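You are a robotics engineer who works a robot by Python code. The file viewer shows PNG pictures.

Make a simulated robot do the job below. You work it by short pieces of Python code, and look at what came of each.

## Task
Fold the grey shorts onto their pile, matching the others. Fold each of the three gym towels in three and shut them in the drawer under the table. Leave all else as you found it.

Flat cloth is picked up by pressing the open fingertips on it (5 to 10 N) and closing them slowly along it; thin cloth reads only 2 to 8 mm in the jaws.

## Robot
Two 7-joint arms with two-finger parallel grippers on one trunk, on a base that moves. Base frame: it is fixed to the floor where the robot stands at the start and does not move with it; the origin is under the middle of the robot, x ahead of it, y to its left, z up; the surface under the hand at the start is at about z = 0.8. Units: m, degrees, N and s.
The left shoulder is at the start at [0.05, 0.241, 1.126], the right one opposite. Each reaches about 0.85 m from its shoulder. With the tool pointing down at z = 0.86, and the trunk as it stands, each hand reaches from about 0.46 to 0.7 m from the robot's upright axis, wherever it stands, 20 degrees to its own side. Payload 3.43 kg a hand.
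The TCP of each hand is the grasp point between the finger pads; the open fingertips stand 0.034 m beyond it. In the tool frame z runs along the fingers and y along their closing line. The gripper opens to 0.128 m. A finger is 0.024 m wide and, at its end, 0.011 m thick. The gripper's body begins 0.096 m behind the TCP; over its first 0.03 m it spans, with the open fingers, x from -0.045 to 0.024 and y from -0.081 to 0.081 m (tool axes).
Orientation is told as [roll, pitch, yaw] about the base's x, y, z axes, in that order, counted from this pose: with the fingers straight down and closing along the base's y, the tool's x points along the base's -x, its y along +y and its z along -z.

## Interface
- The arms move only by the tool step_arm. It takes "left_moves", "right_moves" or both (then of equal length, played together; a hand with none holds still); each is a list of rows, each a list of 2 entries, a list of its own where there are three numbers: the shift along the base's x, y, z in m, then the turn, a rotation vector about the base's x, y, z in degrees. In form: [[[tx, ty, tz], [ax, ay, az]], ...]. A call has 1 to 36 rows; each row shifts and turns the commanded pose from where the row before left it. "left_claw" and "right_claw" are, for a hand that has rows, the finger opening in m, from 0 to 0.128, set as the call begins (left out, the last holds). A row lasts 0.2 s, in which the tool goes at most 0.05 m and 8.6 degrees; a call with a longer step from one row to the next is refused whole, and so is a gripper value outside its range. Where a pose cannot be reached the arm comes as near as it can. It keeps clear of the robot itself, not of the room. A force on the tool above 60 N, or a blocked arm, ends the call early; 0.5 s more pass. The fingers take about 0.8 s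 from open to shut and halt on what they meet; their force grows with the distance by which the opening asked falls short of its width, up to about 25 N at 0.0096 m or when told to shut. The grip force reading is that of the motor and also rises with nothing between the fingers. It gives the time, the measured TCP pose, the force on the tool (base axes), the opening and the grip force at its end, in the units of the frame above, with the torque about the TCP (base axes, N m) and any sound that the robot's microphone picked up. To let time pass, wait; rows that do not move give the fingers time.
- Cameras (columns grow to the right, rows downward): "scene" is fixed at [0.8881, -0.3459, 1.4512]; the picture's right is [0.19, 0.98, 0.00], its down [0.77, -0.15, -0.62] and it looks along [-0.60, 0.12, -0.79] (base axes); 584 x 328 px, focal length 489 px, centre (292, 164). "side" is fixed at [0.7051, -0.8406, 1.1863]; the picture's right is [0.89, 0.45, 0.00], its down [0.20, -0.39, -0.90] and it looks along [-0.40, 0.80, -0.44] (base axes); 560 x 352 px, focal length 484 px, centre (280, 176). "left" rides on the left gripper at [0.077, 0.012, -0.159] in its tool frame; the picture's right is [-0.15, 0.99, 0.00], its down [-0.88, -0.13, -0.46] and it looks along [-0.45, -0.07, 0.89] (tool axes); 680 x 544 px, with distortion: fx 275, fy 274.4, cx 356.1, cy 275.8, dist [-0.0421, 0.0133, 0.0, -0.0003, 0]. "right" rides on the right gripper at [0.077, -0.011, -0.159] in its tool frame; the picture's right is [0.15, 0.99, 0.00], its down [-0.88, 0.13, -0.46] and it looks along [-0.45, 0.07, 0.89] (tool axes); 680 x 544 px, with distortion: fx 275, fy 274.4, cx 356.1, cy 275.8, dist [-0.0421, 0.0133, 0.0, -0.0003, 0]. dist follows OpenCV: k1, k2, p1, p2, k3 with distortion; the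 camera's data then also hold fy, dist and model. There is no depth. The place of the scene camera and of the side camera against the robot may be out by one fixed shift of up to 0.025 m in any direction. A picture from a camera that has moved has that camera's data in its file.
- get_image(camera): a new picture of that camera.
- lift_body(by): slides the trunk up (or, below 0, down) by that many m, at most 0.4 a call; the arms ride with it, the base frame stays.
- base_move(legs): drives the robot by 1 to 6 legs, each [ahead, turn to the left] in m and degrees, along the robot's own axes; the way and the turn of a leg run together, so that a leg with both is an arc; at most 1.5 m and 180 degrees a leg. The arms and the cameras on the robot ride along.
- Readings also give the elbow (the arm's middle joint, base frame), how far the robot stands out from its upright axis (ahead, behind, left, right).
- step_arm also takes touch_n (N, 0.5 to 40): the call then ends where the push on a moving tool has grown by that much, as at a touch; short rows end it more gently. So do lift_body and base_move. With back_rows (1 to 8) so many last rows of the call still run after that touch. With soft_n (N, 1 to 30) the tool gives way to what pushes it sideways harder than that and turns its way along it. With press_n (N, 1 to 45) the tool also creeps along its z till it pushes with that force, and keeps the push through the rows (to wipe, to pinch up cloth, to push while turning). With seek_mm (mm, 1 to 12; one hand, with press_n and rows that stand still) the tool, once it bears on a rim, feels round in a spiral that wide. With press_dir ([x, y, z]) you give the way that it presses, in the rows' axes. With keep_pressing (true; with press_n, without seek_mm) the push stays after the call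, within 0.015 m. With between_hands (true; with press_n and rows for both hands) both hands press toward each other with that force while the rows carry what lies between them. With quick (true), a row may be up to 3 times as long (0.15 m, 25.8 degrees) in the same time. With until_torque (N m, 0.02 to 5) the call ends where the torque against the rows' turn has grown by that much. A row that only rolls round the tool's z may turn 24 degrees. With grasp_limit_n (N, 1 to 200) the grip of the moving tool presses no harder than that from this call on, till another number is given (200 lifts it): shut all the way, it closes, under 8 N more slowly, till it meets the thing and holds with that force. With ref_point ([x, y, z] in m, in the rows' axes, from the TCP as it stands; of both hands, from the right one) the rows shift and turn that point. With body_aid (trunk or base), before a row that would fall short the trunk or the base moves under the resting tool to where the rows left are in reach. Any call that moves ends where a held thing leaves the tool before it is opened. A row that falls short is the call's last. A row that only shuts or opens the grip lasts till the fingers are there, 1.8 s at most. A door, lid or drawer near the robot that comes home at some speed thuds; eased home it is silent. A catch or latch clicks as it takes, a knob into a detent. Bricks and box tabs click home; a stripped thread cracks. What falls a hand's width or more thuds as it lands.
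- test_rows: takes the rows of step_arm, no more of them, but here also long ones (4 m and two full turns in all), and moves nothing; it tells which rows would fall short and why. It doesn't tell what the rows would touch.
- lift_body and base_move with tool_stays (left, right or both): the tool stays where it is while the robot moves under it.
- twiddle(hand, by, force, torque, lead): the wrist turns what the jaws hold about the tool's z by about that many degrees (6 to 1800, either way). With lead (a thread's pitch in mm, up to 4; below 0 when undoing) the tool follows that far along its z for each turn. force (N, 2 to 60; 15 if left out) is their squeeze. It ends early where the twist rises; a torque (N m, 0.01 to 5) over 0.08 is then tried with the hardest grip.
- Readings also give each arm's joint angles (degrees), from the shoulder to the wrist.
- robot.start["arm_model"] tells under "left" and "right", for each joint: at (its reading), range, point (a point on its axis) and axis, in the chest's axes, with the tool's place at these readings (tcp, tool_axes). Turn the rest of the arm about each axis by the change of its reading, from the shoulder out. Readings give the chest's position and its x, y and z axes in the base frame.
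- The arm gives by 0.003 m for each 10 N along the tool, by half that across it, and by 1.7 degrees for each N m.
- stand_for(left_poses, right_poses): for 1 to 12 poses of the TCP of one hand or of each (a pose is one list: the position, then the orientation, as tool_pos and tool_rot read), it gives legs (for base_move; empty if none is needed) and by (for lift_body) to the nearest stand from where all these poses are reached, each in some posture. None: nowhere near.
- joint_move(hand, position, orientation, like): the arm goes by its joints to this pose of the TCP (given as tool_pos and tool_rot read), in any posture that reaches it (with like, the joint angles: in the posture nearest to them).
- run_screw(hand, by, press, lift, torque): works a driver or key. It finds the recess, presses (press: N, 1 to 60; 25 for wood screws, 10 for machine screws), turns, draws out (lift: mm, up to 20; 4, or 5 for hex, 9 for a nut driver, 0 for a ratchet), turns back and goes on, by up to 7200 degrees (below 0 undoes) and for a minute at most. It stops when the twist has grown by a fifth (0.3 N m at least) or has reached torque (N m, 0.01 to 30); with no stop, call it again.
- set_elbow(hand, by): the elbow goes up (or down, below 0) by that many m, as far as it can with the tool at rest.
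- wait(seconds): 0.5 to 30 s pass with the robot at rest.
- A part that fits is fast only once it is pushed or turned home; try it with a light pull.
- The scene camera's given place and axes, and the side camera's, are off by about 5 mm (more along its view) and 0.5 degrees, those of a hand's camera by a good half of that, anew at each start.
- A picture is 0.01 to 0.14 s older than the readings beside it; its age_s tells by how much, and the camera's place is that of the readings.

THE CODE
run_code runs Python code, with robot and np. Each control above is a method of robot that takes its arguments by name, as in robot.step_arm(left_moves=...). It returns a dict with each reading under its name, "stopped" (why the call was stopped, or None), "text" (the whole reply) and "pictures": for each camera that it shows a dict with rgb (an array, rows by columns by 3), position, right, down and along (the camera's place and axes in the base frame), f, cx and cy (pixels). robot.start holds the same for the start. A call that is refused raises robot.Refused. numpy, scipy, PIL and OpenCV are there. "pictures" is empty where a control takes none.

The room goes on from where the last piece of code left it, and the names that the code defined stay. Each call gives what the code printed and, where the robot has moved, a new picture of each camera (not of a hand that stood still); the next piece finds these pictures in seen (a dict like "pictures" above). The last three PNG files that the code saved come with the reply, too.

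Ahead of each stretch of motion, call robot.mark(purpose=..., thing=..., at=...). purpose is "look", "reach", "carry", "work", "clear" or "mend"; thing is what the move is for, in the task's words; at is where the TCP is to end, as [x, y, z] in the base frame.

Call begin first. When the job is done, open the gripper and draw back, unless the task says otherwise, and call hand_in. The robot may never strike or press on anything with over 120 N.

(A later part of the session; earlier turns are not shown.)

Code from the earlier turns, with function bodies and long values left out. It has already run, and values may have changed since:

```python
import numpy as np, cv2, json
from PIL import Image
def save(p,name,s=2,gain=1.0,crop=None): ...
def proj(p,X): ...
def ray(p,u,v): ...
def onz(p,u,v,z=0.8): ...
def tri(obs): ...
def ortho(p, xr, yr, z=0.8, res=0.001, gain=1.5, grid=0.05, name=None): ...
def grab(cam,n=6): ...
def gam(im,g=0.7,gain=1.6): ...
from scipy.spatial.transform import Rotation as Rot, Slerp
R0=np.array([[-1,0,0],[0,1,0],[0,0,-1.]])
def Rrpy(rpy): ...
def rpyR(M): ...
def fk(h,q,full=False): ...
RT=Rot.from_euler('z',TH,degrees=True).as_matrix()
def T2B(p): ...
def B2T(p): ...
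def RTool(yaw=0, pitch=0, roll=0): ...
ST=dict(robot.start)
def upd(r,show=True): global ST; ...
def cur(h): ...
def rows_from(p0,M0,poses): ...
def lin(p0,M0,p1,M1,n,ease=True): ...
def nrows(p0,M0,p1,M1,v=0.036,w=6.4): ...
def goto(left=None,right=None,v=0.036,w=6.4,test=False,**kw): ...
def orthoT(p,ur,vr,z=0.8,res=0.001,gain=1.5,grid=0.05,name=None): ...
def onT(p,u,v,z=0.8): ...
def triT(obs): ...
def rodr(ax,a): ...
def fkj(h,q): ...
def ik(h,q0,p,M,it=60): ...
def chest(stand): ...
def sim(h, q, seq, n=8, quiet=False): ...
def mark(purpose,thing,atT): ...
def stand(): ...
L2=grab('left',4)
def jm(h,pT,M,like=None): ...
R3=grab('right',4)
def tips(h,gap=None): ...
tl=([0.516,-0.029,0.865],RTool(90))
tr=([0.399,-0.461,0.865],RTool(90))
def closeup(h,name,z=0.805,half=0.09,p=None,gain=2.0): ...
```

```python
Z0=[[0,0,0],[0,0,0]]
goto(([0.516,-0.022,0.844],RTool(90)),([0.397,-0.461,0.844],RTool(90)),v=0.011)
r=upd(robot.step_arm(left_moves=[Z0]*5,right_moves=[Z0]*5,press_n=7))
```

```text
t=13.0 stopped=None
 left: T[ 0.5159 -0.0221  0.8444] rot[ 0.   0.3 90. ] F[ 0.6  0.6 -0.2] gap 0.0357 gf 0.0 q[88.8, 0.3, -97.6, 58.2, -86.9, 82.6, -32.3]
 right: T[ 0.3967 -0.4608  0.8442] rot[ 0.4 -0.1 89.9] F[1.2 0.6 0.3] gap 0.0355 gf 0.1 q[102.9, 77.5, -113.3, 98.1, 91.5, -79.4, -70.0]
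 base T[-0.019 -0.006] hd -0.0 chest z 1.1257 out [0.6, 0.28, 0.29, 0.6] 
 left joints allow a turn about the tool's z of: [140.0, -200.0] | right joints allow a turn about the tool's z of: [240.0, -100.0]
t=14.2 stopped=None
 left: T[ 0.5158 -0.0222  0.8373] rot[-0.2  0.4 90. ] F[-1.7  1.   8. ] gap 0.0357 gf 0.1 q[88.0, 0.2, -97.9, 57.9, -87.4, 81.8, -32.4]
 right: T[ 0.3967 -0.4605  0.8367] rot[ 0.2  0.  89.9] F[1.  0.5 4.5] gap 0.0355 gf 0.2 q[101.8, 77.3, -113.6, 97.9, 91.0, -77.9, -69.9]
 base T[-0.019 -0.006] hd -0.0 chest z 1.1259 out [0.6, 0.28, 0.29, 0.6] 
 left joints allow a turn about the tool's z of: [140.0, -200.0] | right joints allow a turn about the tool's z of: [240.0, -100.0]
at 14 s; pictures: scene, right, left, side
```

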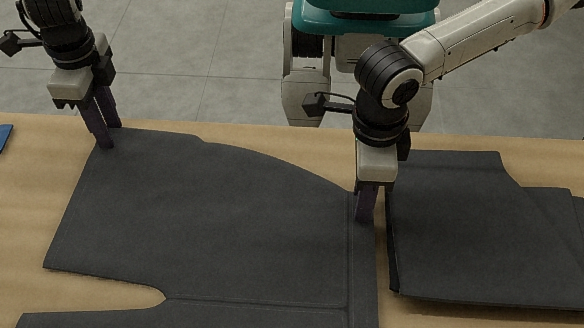

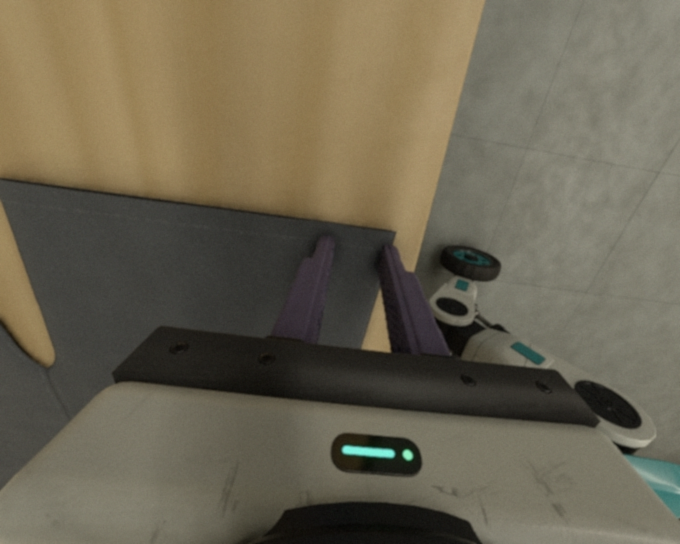

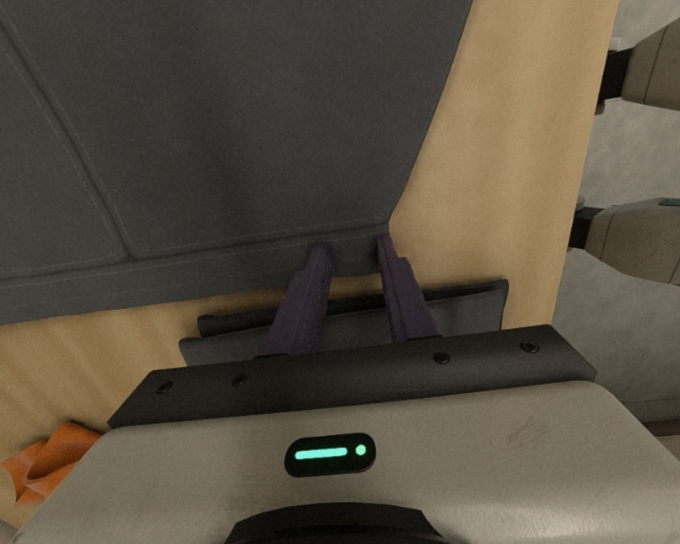

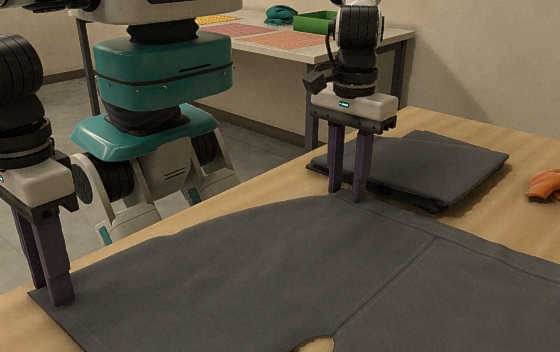

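```python
r=upd(robot.step_arm(left_moves=[Z0]*8,right_moves=[Z0]*8,press_n=7,left_claw=0,right_claw=0,grasp_limit_n=7))
def zoomtips(name,hs=('left','right'),gain=2.0):
    ims=[]
    for h in hs:
        p=grab(h,4); a=np.clip(p['rgb'][170:350,256:456]*gain,0,255).astype(np.uint8)
        ims.append(cv2.resize(a,None,fx=4,fy=4,interpolation=cv2.INTER_CUBIC))
    Image.fromarray(np.hstack(ims)).save(name)
zoomtips('a.png')
```

```text
t=18.4 stopped=None
 left: T[ 0.5152 -0.0229  0.8377] rot[-0.4  0.3 90.1] F[-1.8 -0.5  7. ] gap 0.0114 gf 4.6 q[88.1, 0.2, -98.0, 58.2, -87.5, 81.8, -31.9]
 right: T[ 0.3978 -0.4594  0.8376] rot[-0.3 -0.3 90. ] F[3.1 3.1 7.8] gap 0.0099 gf 5.2 q[101.6, 77.6, -113.1, 98.2, 91.0, -77.6, -70.0]
 base T[-0.019 -0.006] hd -0.0 chest z 1.1257 out [0.6, 0.28, 0.29, 0.6] 
 left joints allow a turn about the tool's z of: [140.0, -200.0] | right joints allow a turn about the tool's z of: [240.0, -100.0]
at 18 s; pictures: scene, right, left, side, a.png
```

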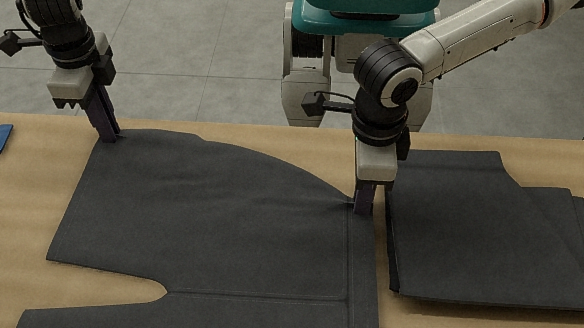

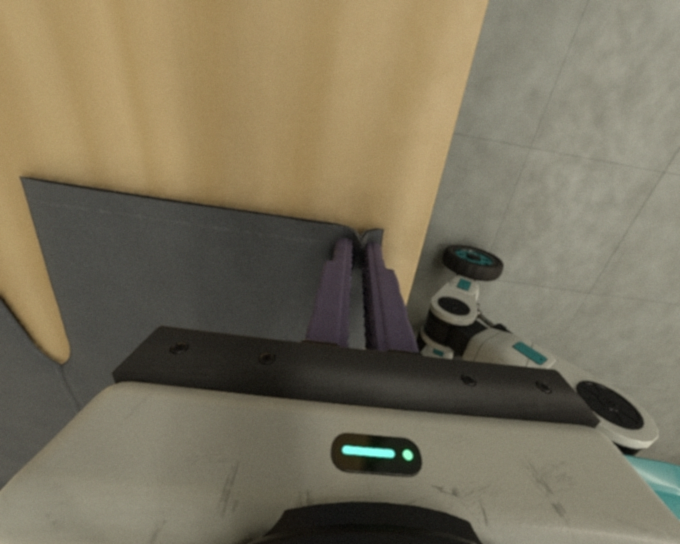

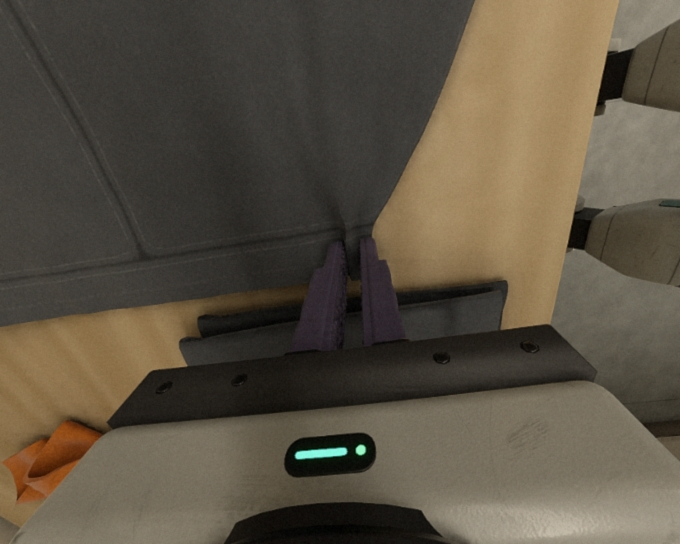

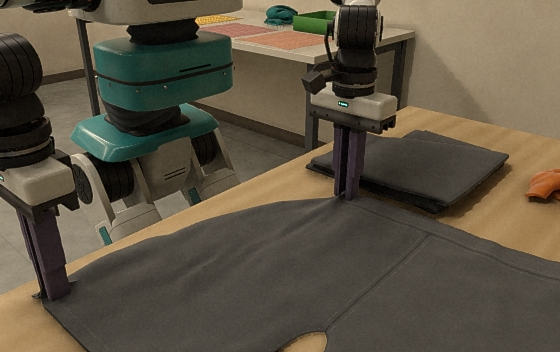

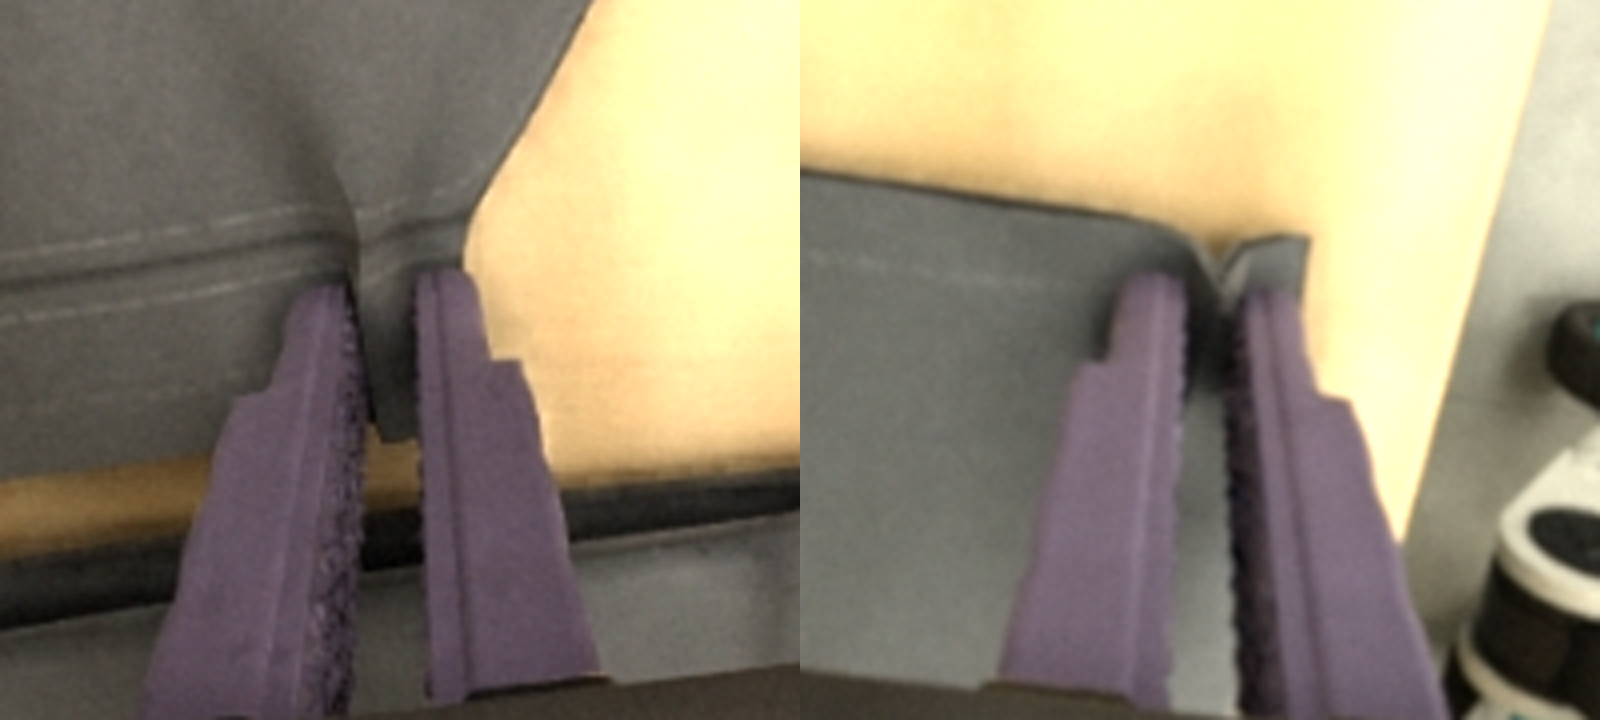

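```python
TIP=0.034
def tip_pose(tipT,M):  # TCP pose (base) for a fingertip-centre position in table frame
    return (T2B(tipT)-M[:,2]*TIP,M)
def RTp(yaw,pu=0,pv=0):
    # tool with yaw, then leaned so that the fingers point toward +u by pu deg and toward +v by pv deg
    return RT@Rot.from_euler('x',pv,degrees=True).as_matrix()@Rot.from_euler('y',-pu,degrees=True).as_matrix()@Rot.from_euler('z',yaw,degrees=True).as_matrix()@R0
def tipT(h):
    p,M=cur(h); return B2T(p+M[:,2]*TIP)
def play(test=False,left=None,right=None,**kw):
    a={}
    for h,ps in (('left',left),('right',right)):
        if ps is not None: a[h+'_moves']=rows_from(*cur(h),ps)
    if test:
        print(robot.test_rows(**a)['text']); return
    return upd(robot.step_arm(**a,**kw))
from scipy.interpolate import PchipInterpolator
def path(keys,n,ease=0.6):
    # keys: list of (s, tip u,v,z, yaw, pu, pv); returns n TCP poses
    k=np.array(keys,float); f=PchipInterpolator(k[:,0],k[:,1:])
    out=[]
    for i in range(1,n+1):
        s=i/n; s=(1-ease)*s+ease*(0.5-0.5*np.cos(np.pi*s)); x=f(k[0,0]+s*(k[-1,0]-k[0,0]))
        out.append(tip_pose(x[:3],RTp(*x[3:6])))
    return out
l0=tipT('left');r0=tipT('right');print(l0,r0)
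DL=-0.23
lk=[(0,*l0,90,0,0),(0.12,l0[0]-0.008,l0[1],0.816,90,0,0),(1,l0[0]+DL,l0[1],0.82,90,0,0)]
rk=[(0,*r0,90,0,0),(0.12,r0[0]-0.008,r0[1],0.816,90,0,0),(1,r0[0]+DL,r0[1],0.82,90,0,0)]
pl,pr=path(lk,16),path(rk,16)
seam=0.447
lk2=[(0,l0[0]+DL,l0[1],0.82,90,0,0),(0.5,seam-0.138,l0[1],0.875,90,5,0),(1,seam-0.085,l0[1],0.928,90,10,0)]
rk2=[(0,r0[0]+DL,r0[1],0.82,90,0,0),(0.5,seam-0.215,r0[1],0.955,90,8,-5),(1,seam-0.085,r0[1],1.04,90,18,-10)]
play(True,pl+path(lk2,12),pr+path(rk2,12))
```

```text
[ 0.51547091 -0.02306669  0.80370129] [ 0.39795065 -0.45924147  0.80360093]
every row is in reach
at 18 s; pictures: scene, side
```

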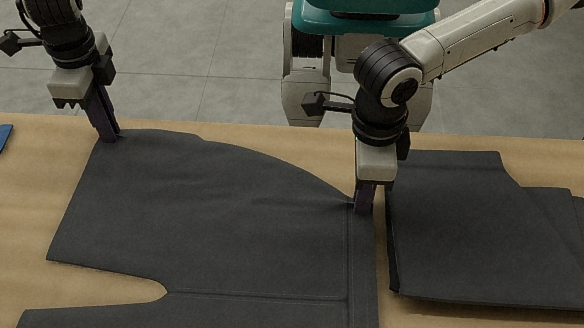

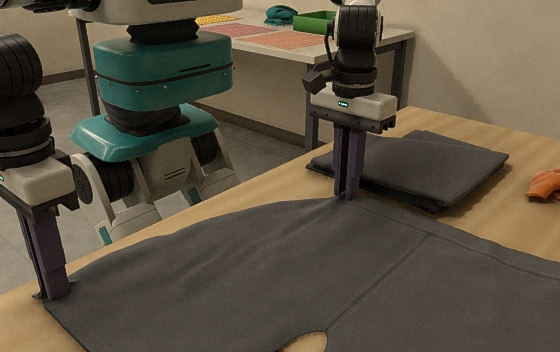

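```python
mark('work','grey shorts',[0.168,-0.47,0.854])
lk=[(0,*l0,90,0,0),(0.12,l0[0]-0.008,l0[1],0.816,90,0,0),(1,l0[0]+DL,l0[1]-0.012,0.82,90,0,0)]
rk=[(0,*r0,90,0,0),(0.12,r0[0]-0.008,r0[1],0.816,90,0,0),(1,r0[0]+DL,r0[1]-0.012,0.82,90,0,0)]
r=play(False,[cur('left')]*3+path(lk,16),[cur('right')]*3+path(rk,16),left_claw=0,right_claw=0,grasp_limit_n=200)
```

```text
t=22.7 stopped=None
 left: T[ 0.2853 -0.0342  0.85  ] rot[ 0.2  0.1 90.1] F[-1.3 -0.2 -1. ] gap 0.0084 gf 19.1 q[91.3, 7.4, -98.6, 111.7, -91.7, 81.5, 14.3]
 right: T[ 0.1663 -0.4724  0.8506] rot[ 0.5  0.4 90.1] F[ 3.2  0.5 -0.7] gap 0.0063 gf 24.7 q[101.7, 125.6, -105.8, 135.4, 80.6, -91.1, -79.4]
 base T[-0.019 -0.006] hd -0.0 chest z 1.1259 out [0.41, 0.28, 0.32, 0.57] 
 left joints allow a turn about the tool's z of: [180.0, -160.0] | right joints allow a turn about the tool's z of: [250.0, -90.0]
at 23 s; pictures: scene, right, left, side
```

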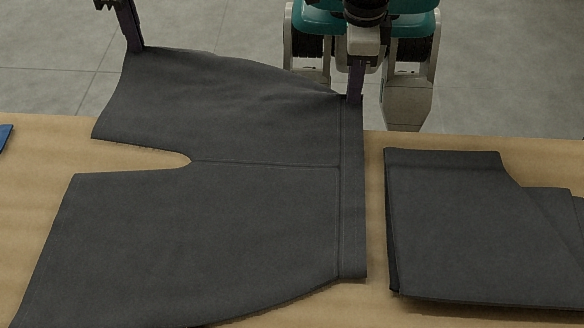

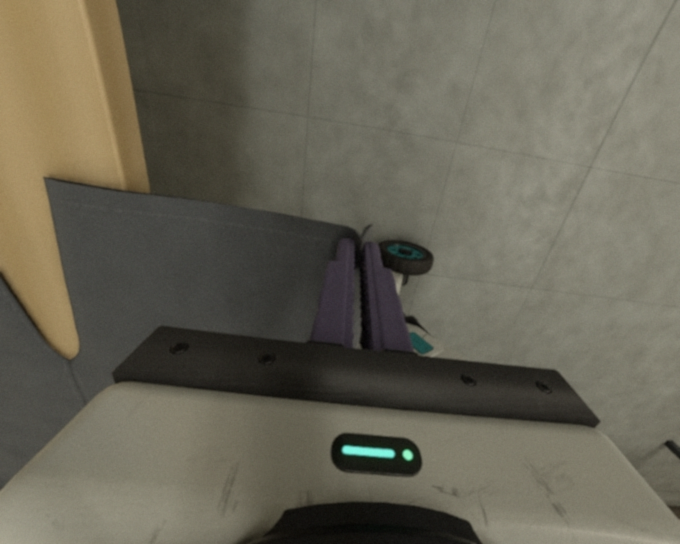

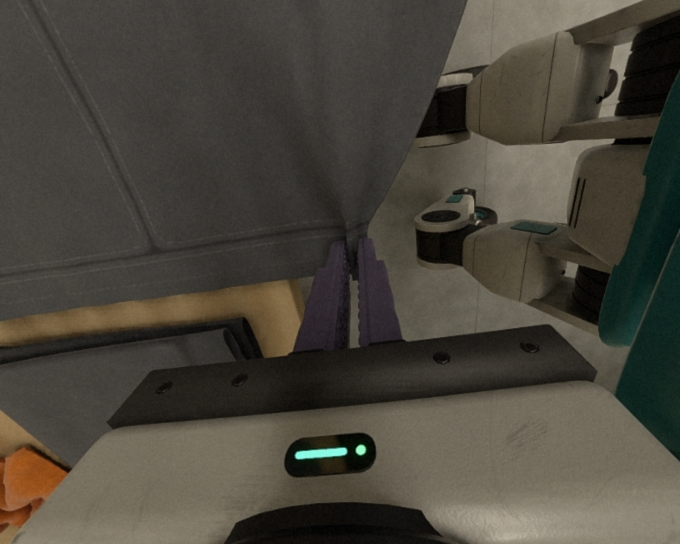

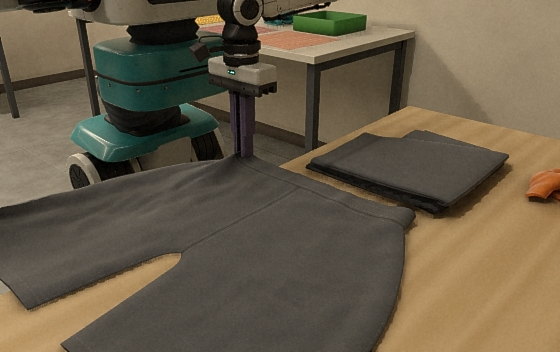

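```python
S2=grab('scene',6);D2=grab('side',6);L4=grab('left',4);R4=grab('right',4)
def overlay(p,pts,name=None,s=2.5,gain=1.8,crop=None):
    im=np.clip(p['rgb']*gain,0,255).astype(np.uint8); x0=y0=0
    if crop: im=im[crop[1]:crop[3],crop[0]:crop[2]]; x0,y0=crop[:2]
    im=cv2.resize(im,None,fx=s,fy=s,interpolation=cv2.INTER_CUBIC)
    if len(pts):
      for u,v in proj(p,np.array(pts)):
        if abs(u)<5000 and abs(v)<5000: cv2.circle(im,(int(round((u-x0+0.5)*s-0.5)),int(round((v-y0+0.5)*s-0.5))),2,(255,0,0),-1)
    if name: Image.fromarray(im).save(name)
    return im
overlay(S2,tips('left')+tips('right'),'a.png',s=4.5,crop=(90,0,400,190))
orthoT(S2,(0.1,0.8),(-0.65,0.4),z=0.804,res=0.00075,name='b.png',gain=1.8)
print('left cam seam@waistband',onT(L4,152,250,0.804),onT(L4,60,70,0.804),'right cam inner hem',onT(R4,46,178,0.804),'crotch',onT(R4,72,359,0.804))
```

```text
left cam seam@waistband [ 0.4498 -0.0555  0.804 ] [ 0.4497 -0.1758  0.804 ] right cam inner hem [ 0.3959 -0.4918  0.804 ] crotch [ 0.4333 -0.3102  0.804 ]
at 23 s; pictures: a.png, b.png
```

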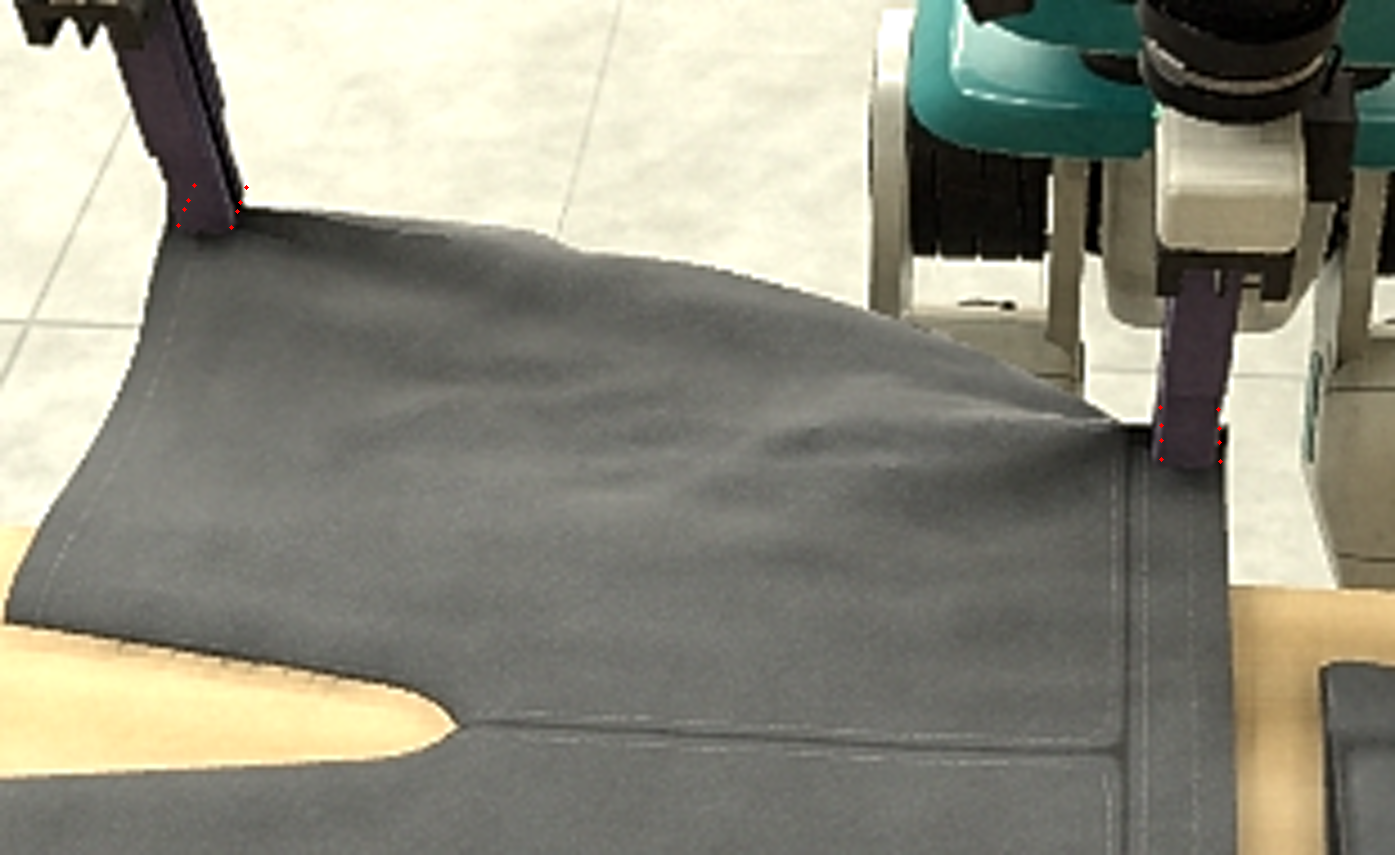

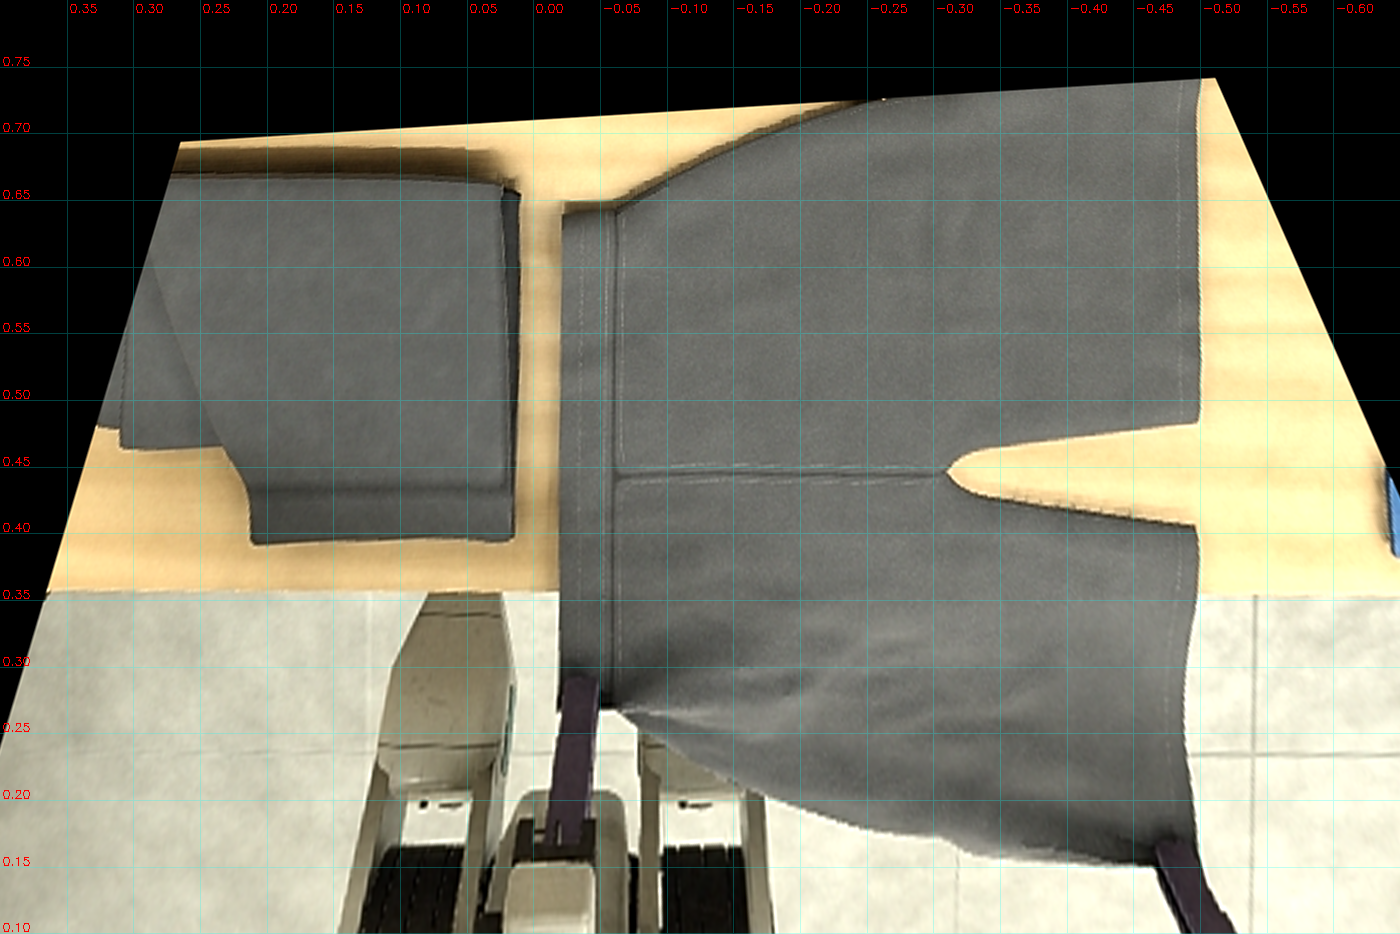

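```python
seam=0.443
l1=tipT('left');r1=tipT('right')
lk2=[(0,*l1,90,0,0),(0.5,seam-0.136,l1[1],0.875,90,4,0),(1,seam-0.085,l1[1],0.93,90,5,0)]
rk2=[(0,*r1,90,0,0),(0.5,seam-0.215,r1[1],0.955,90,8,-5),(1,seam-0.085,r1[1],1.042,90,18,-10)]
mark('work','grey shorts',[0.71,-0.472,0.855])
r=play(False,path(lk2,12),path(rk2,12))
if not r['stopped']:
    r=upd(robot.base_move(legs=[[0.18,0]]))
```

```text
t=26.1 stopped=None
 left: T[ 0.355  -0.0348  0.9643] rot[-4.8  0.1 90. ] F[-0.9 -0.6 -1.6] gap 0.0084 gf 19.1 q[102.1, 8.8, -88.3, 101.7, -82.3, 91.2, 3.1]
 right: T[ 0.3476 -0.4667  1.0736] rot[-17.8  10.   89.8] F[ 0.4  1.  -0.2] gap 0.0061 gf 24.9 q[95.3, 88.7, -60.0, 117.4, 89.1, -109.9, -65.8]
 base T[-0.019 -0.006] hd -0.0 chest z 1.124 out [0.43, 0.28, 0.32, 0.61] 
 left joints allow a turn about the tool's z of: [170.0, -170.0] | right joints allow a turn about the tool's z of: [230.0, -100.0]
t=28.0 stopped=None
 left: T[ 0.5333 -0.0354  0.9637] rot[-4.8  0.1 90. ] F[-2.4  0.1 -1.6] gap 0.0084 gf 18.5 q[102.1, 8.8, -88.3, 101.8, -82.4, 91.2, 3.2]
 right: T[ 0.5249 -0.4674  1.0732] rot[-17.8  10.   89.7] F[ 0.3  1.2 -0.4] gap 0.0061 gf 25.5 q[95.3, 88.8, -60.0, 117.6, 89.1, -109.8, -65.8]
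 base T[ 0.159 -0.003] hd -0.3 chest z 1.124 out [0.43, 0.28, 0.32, 0.61]
at 28 s; pictures: scene, right, left, side
```

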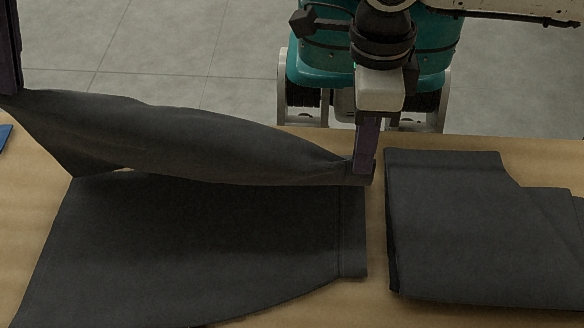

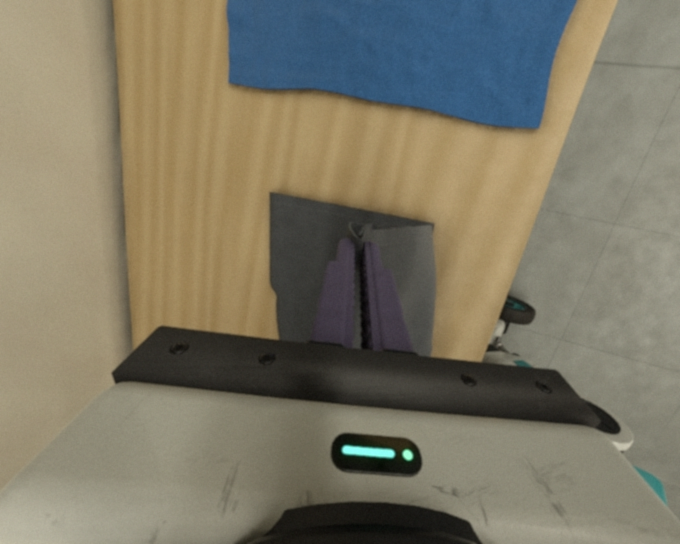

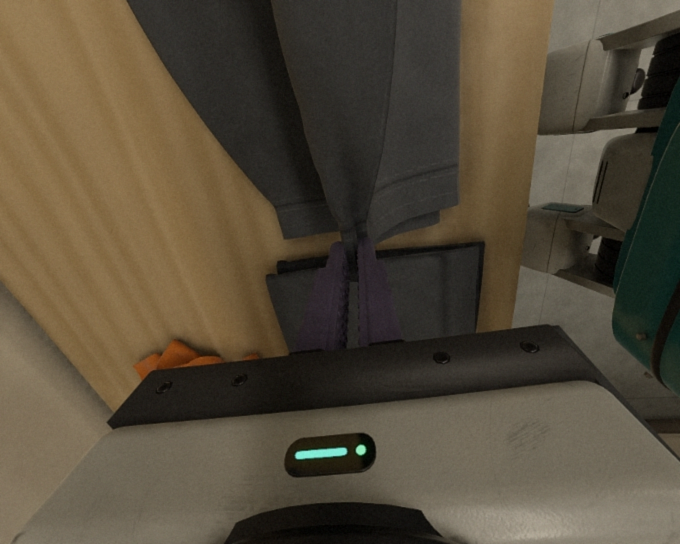

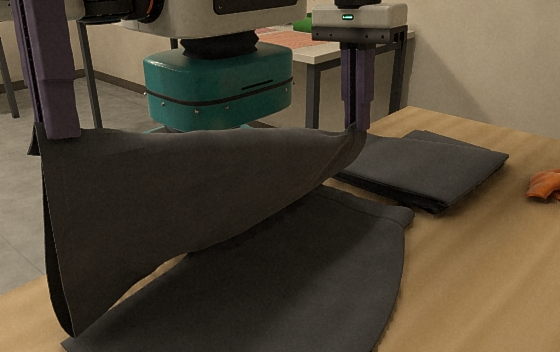

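```python
L5=grab('left',4);R5=grab('right',4);S3=grab('scene',4)
print('far hem corner',onT(R5,271,192,0.804),'inner',onT(R5,434,224,0.804),'far waist corner',onT(L5,284,239,0.804),onT(S3,367,277,0.804))
l2=tipT('left');r2=tipT('right');print(l2,r2)
lk3=[(0,*l2,90,5,0),(0.5,seam+0.135,-0.036,0.878,90,-8,0),(1,seam+0.158,-0.037,0.822,90,-25,0)]
rk3=[(0,*r2,90,18,-10),(0.5,seam+0.215,-0.474,0.95,90,5,-5),(1,seam+0.270,-0.476,0.822,90,-12,0)]
play(True,path(lk3,14),path(rk3,14))
zoomtips('a.png')
```

```text
far hem corner [ 0.7635 -0.4853  0.804 ] inner [ 0.4838 -0.4908  0.804 ] far waist corner [ 0.6433 -0.0116  0.804 ] [ 0.6391 -0.0204  0.804 ]
[ 0.53616116 -0.03545575  0.92981929] [ 0.53525939 -0.47307733  1.04131941]
every row is in reach
at 29 s; pictures: scene, side, a.png
```

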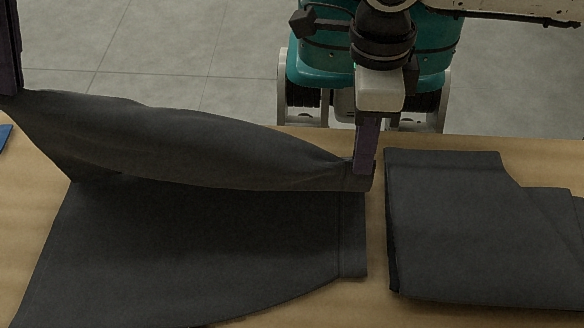

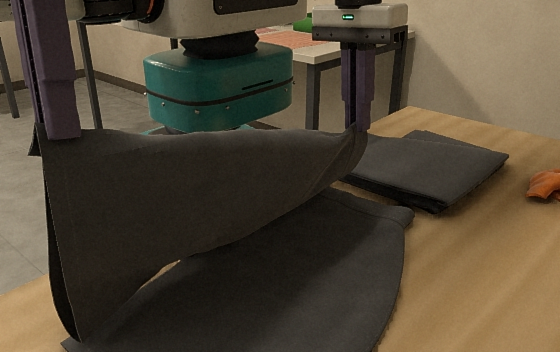

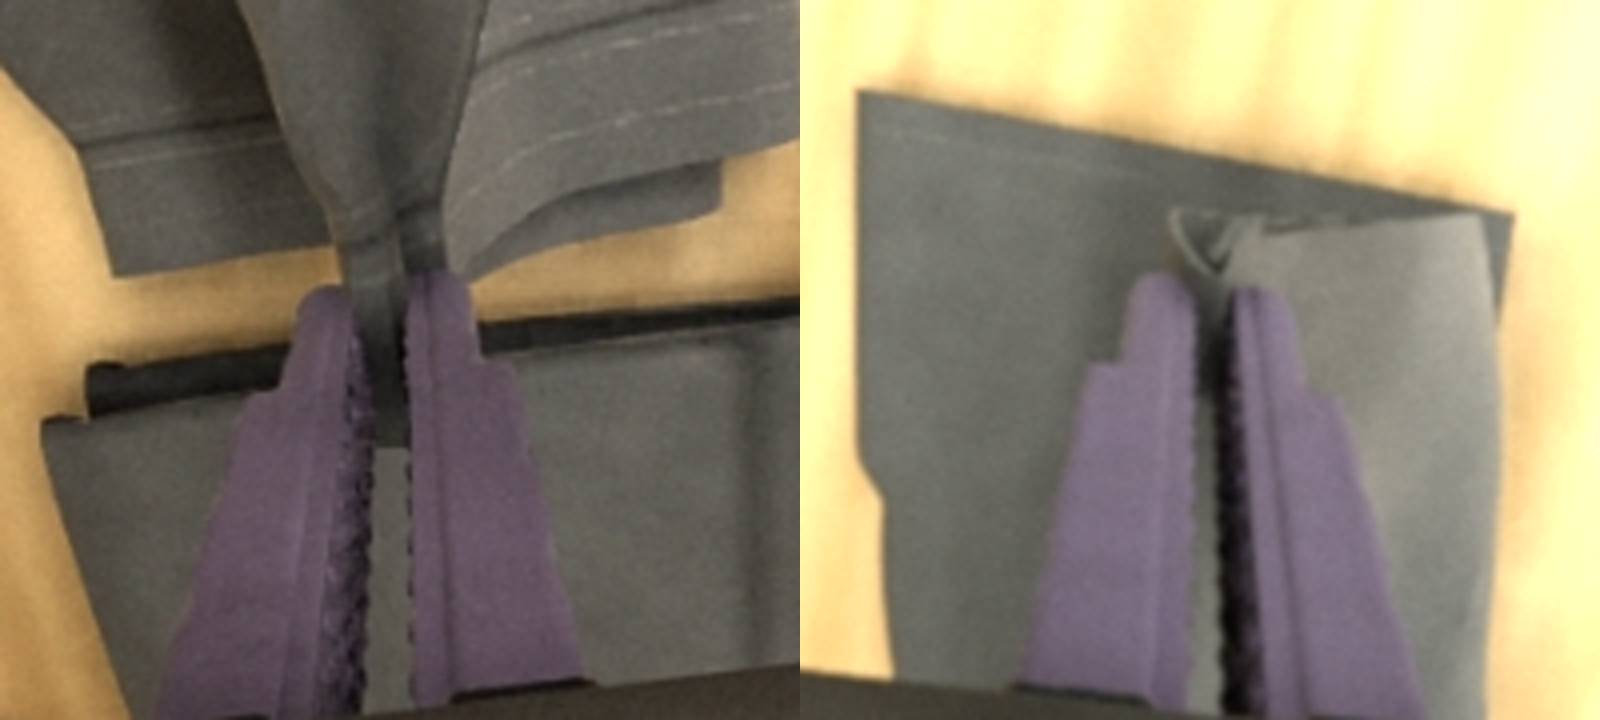

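```python
lk3=[(0,*l2,90,5,0),(0.5,seam+0.135,-0.035,0.878,90,-8,0),(1,seam+0.158,-0.035,0.822,90,-25,0)]
rk3=[(0,*r2,90,18,-10),(0.5,seam+0.217,-0.474,0.95,90,5,-5),(1,seam+0.274,-0.474,0.822,90,-12,0)]
r=play(False,path(lk3,16),path(rk3,16))
zoomtips('a.png')
```

```text
t=32.4 stopped=None
 left: T[ 0.6158 -0.035   0.8535] rot[24.9  0.  90.2] F[-1.7 -0.2  0.5] gap 0.0087 gf 20.0 q[84.5, -5.7, -92.1, 45.7, -73.2, 100.4, -37.2]
 right: T[ 0.7238 -0.4735  0.8557] rot[11.7  0.  90. ] F[0.5 0.3 1.1] gap 0.0059 gf 24.8 q[84.1, 29.9, -76.0, 16.5, 75.1, -99.6, -104.1]
 base T[ 0.159 -0.003] hd 0.1 chest z 1.1243 out [0.66, 0.28, 0.3, 0.57] 
 left joints allow a turn about the tool's z of: [130.0, -210.0] | right joints allow a turn about the tool's z of: [280.0, -60.0]
at 33 s; pictures: scene, right, left, side, a.png
```

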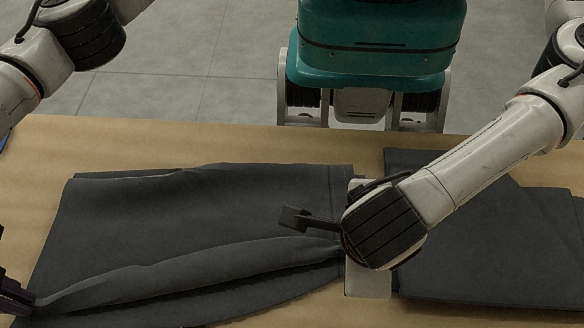

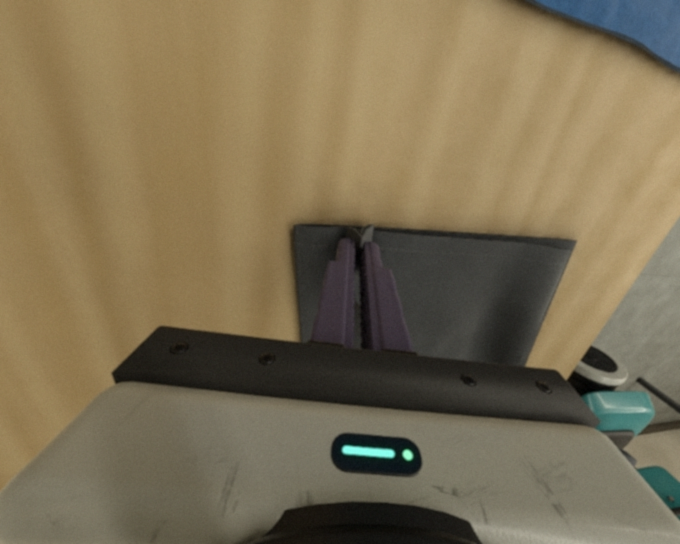

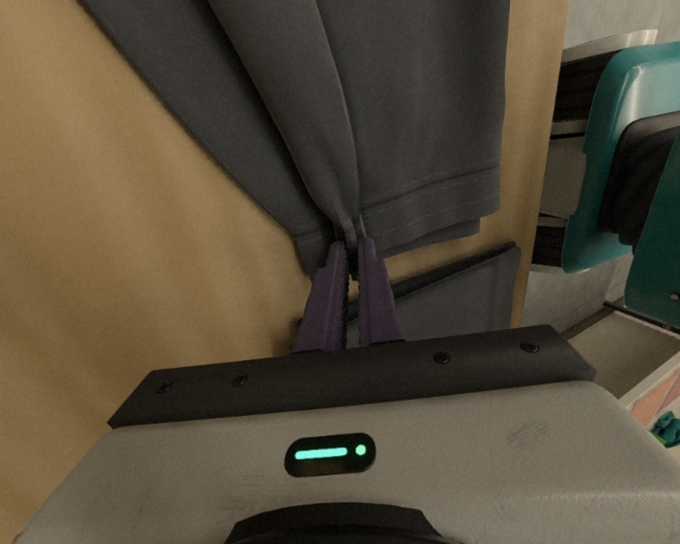

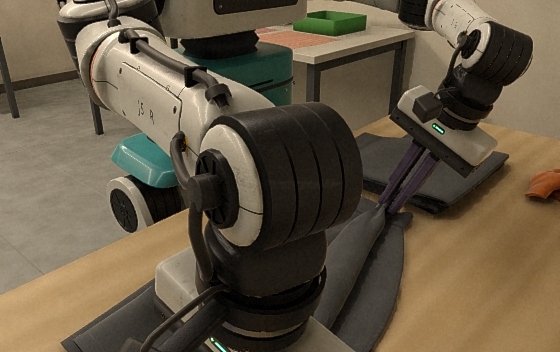

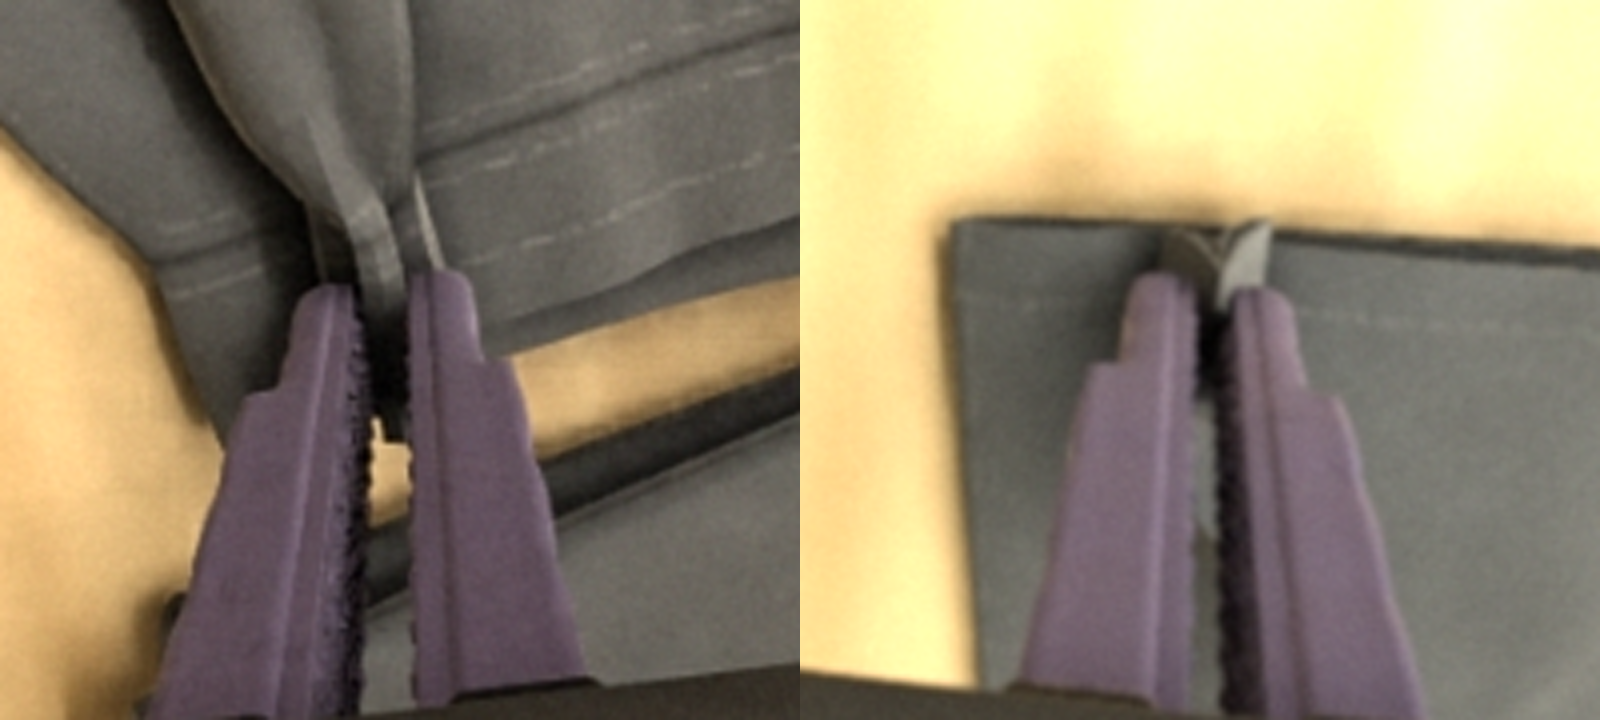

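```python
mark('clear','grey shorts',[0.66,-0.035,0.87])
r=upd(robot.step_arm(left_moves=[Z0]*6,right_moves=[Z0]*6,left_claw=0.045,right_claw=0.045))
zoomtips('a.png')
```

```text
t=34.5 stopped=None
 left: T[ 0.6156 -0.0352  0.8535] rot[24.9  0.  90.2] F[-2.8  1.   1. ] gap 0.0446 gf 0.0 q[84.5, -5.7, -92.1, 45.8, -73.2, 100.4, -37.1]
 right: T[ 0.7237 -0.4735  0.8557] rot[11.7  0.  89.9] F[ 0.7 -0.8  0.9] gap 0.0448 gf 0.1 q[84.1, 29.9, -76.0, 16.5, 75.2, -99.6, -104.0]
 base T[ 0.159 -0.003] hd 0.1 chest z 1.1243 out [0.66, 0.28, 0.3, 0.57] 
 left joints allow a turn about the tool's z of: [130.0, -210.0] | right joints allow a turn about the tool's z of: [280.0, -60.0]
at 35 s; pictures: scene, right, left, side, a.png
```

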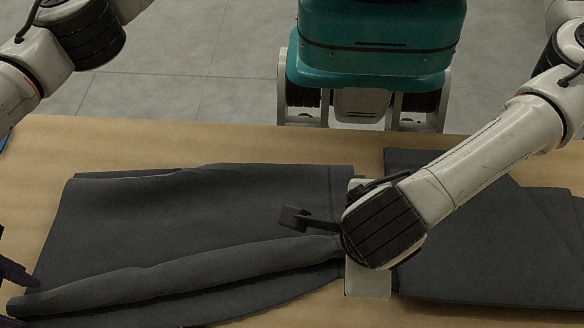

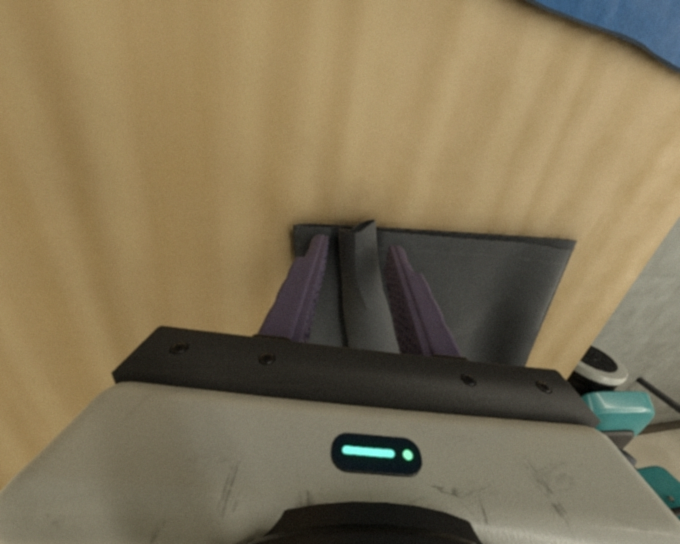

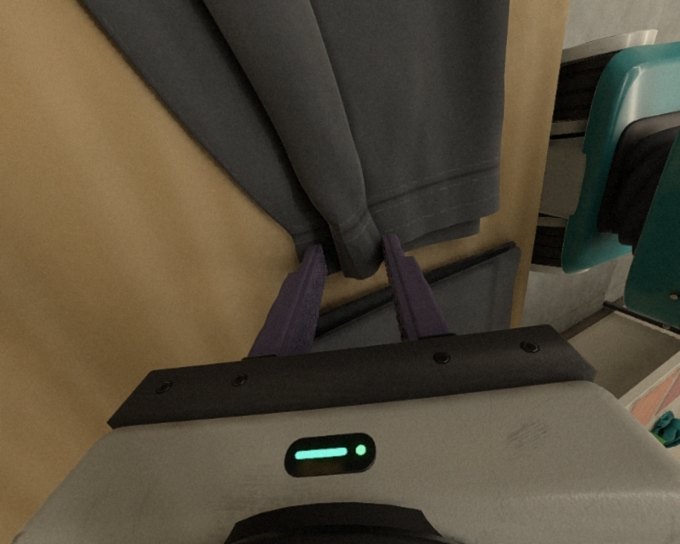

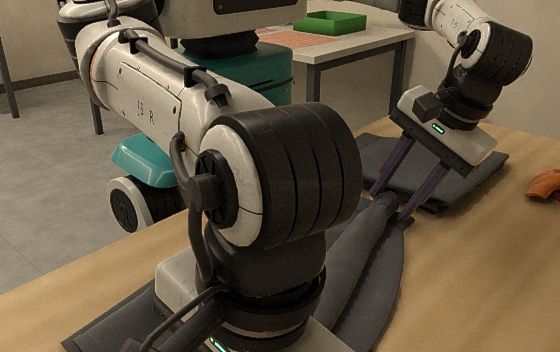

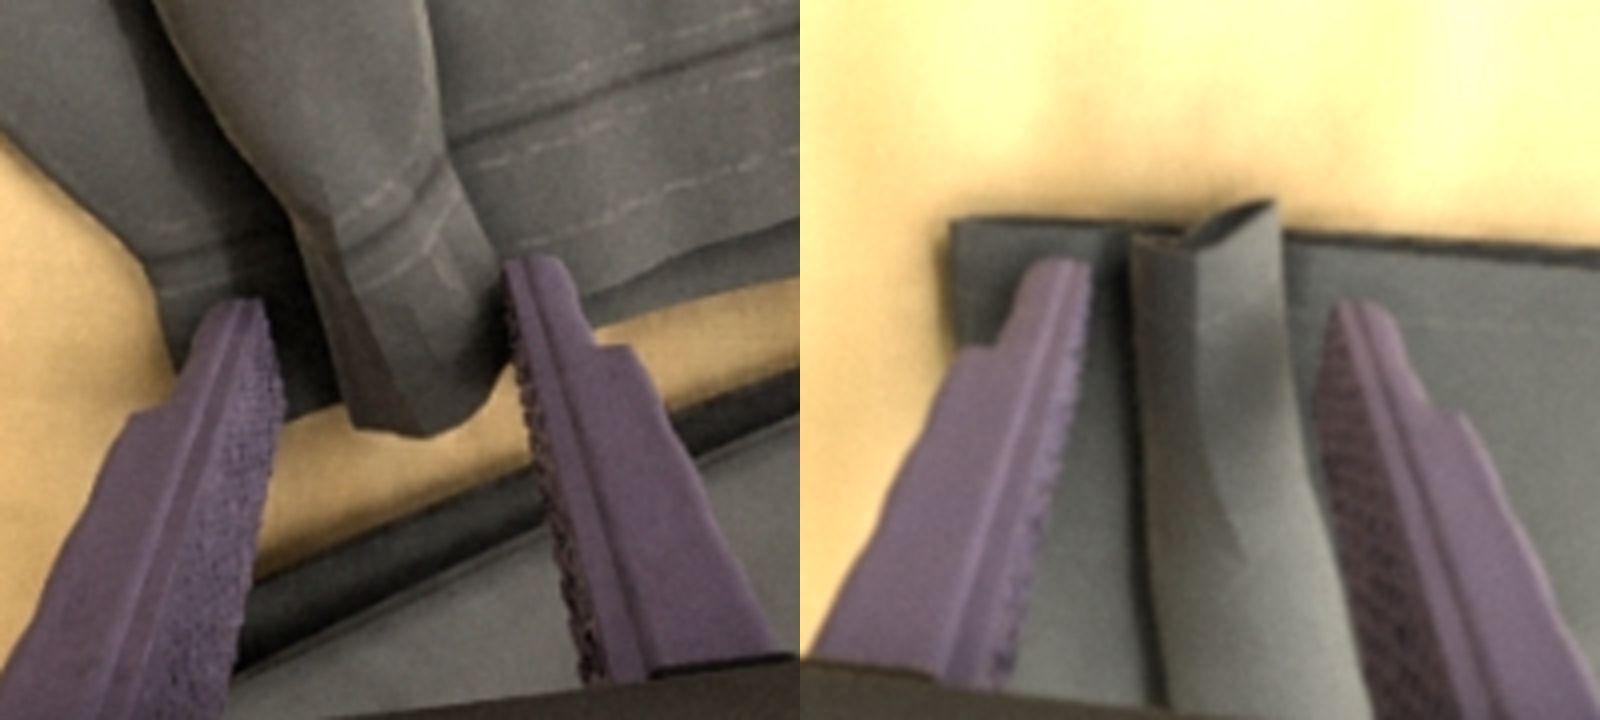

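```python
l3=tipT('left');r3=tipT('right')
mark('work','grey shorts',[0.79,-0.474,0.86])
lk=[(0,*l3,90,-25,0),(0.4,0.606,-0.035,0.8175,90,3,0),(1,0.685,-0.035,0.820,90,10,0)]
rk=[(0,*r3,90,-12,0),(0.4,0.722,-0.474,0.8175,90,5,0),(1,0.80,-0.474,0.820,90,12,0)]
r=play(False,path(lk,16),path(rk,16))
zoomtips('a.png')
```

```text
t=38.3 stopped=None
 left: T[ 0.6794 -0.0353  0.8533] rot[-9.6 -0.4 89.8] F[-1.8  1.  -0.2] gap 0.0446 gf 0.2 q[90.9, 3.4, -98.5, 73.6, -96.1, 79.3, -18.6]
 right: T[ 0.7935 -0.4745  0.8535] rot[-11.7   0.2  90.1] F[-0.4  0.2 -0.5] gap 0.0448 gf 0.1 q[77.7, 41.9, -68.0, 40.8, 74.1, -80.3, -93.3]
 base T[ 0.159 -0.003] hd 0.1 chest z 1.1242 out [0.68, 0.28, 0.3, 0.57] 
 left joints allow a turn about the tool's z of: [150.0, -190.0] | right joints allow a turn about the tool's z of: [270.0, -80.0]
at 38 s; pictures: scene, right, left, side, a.png
```

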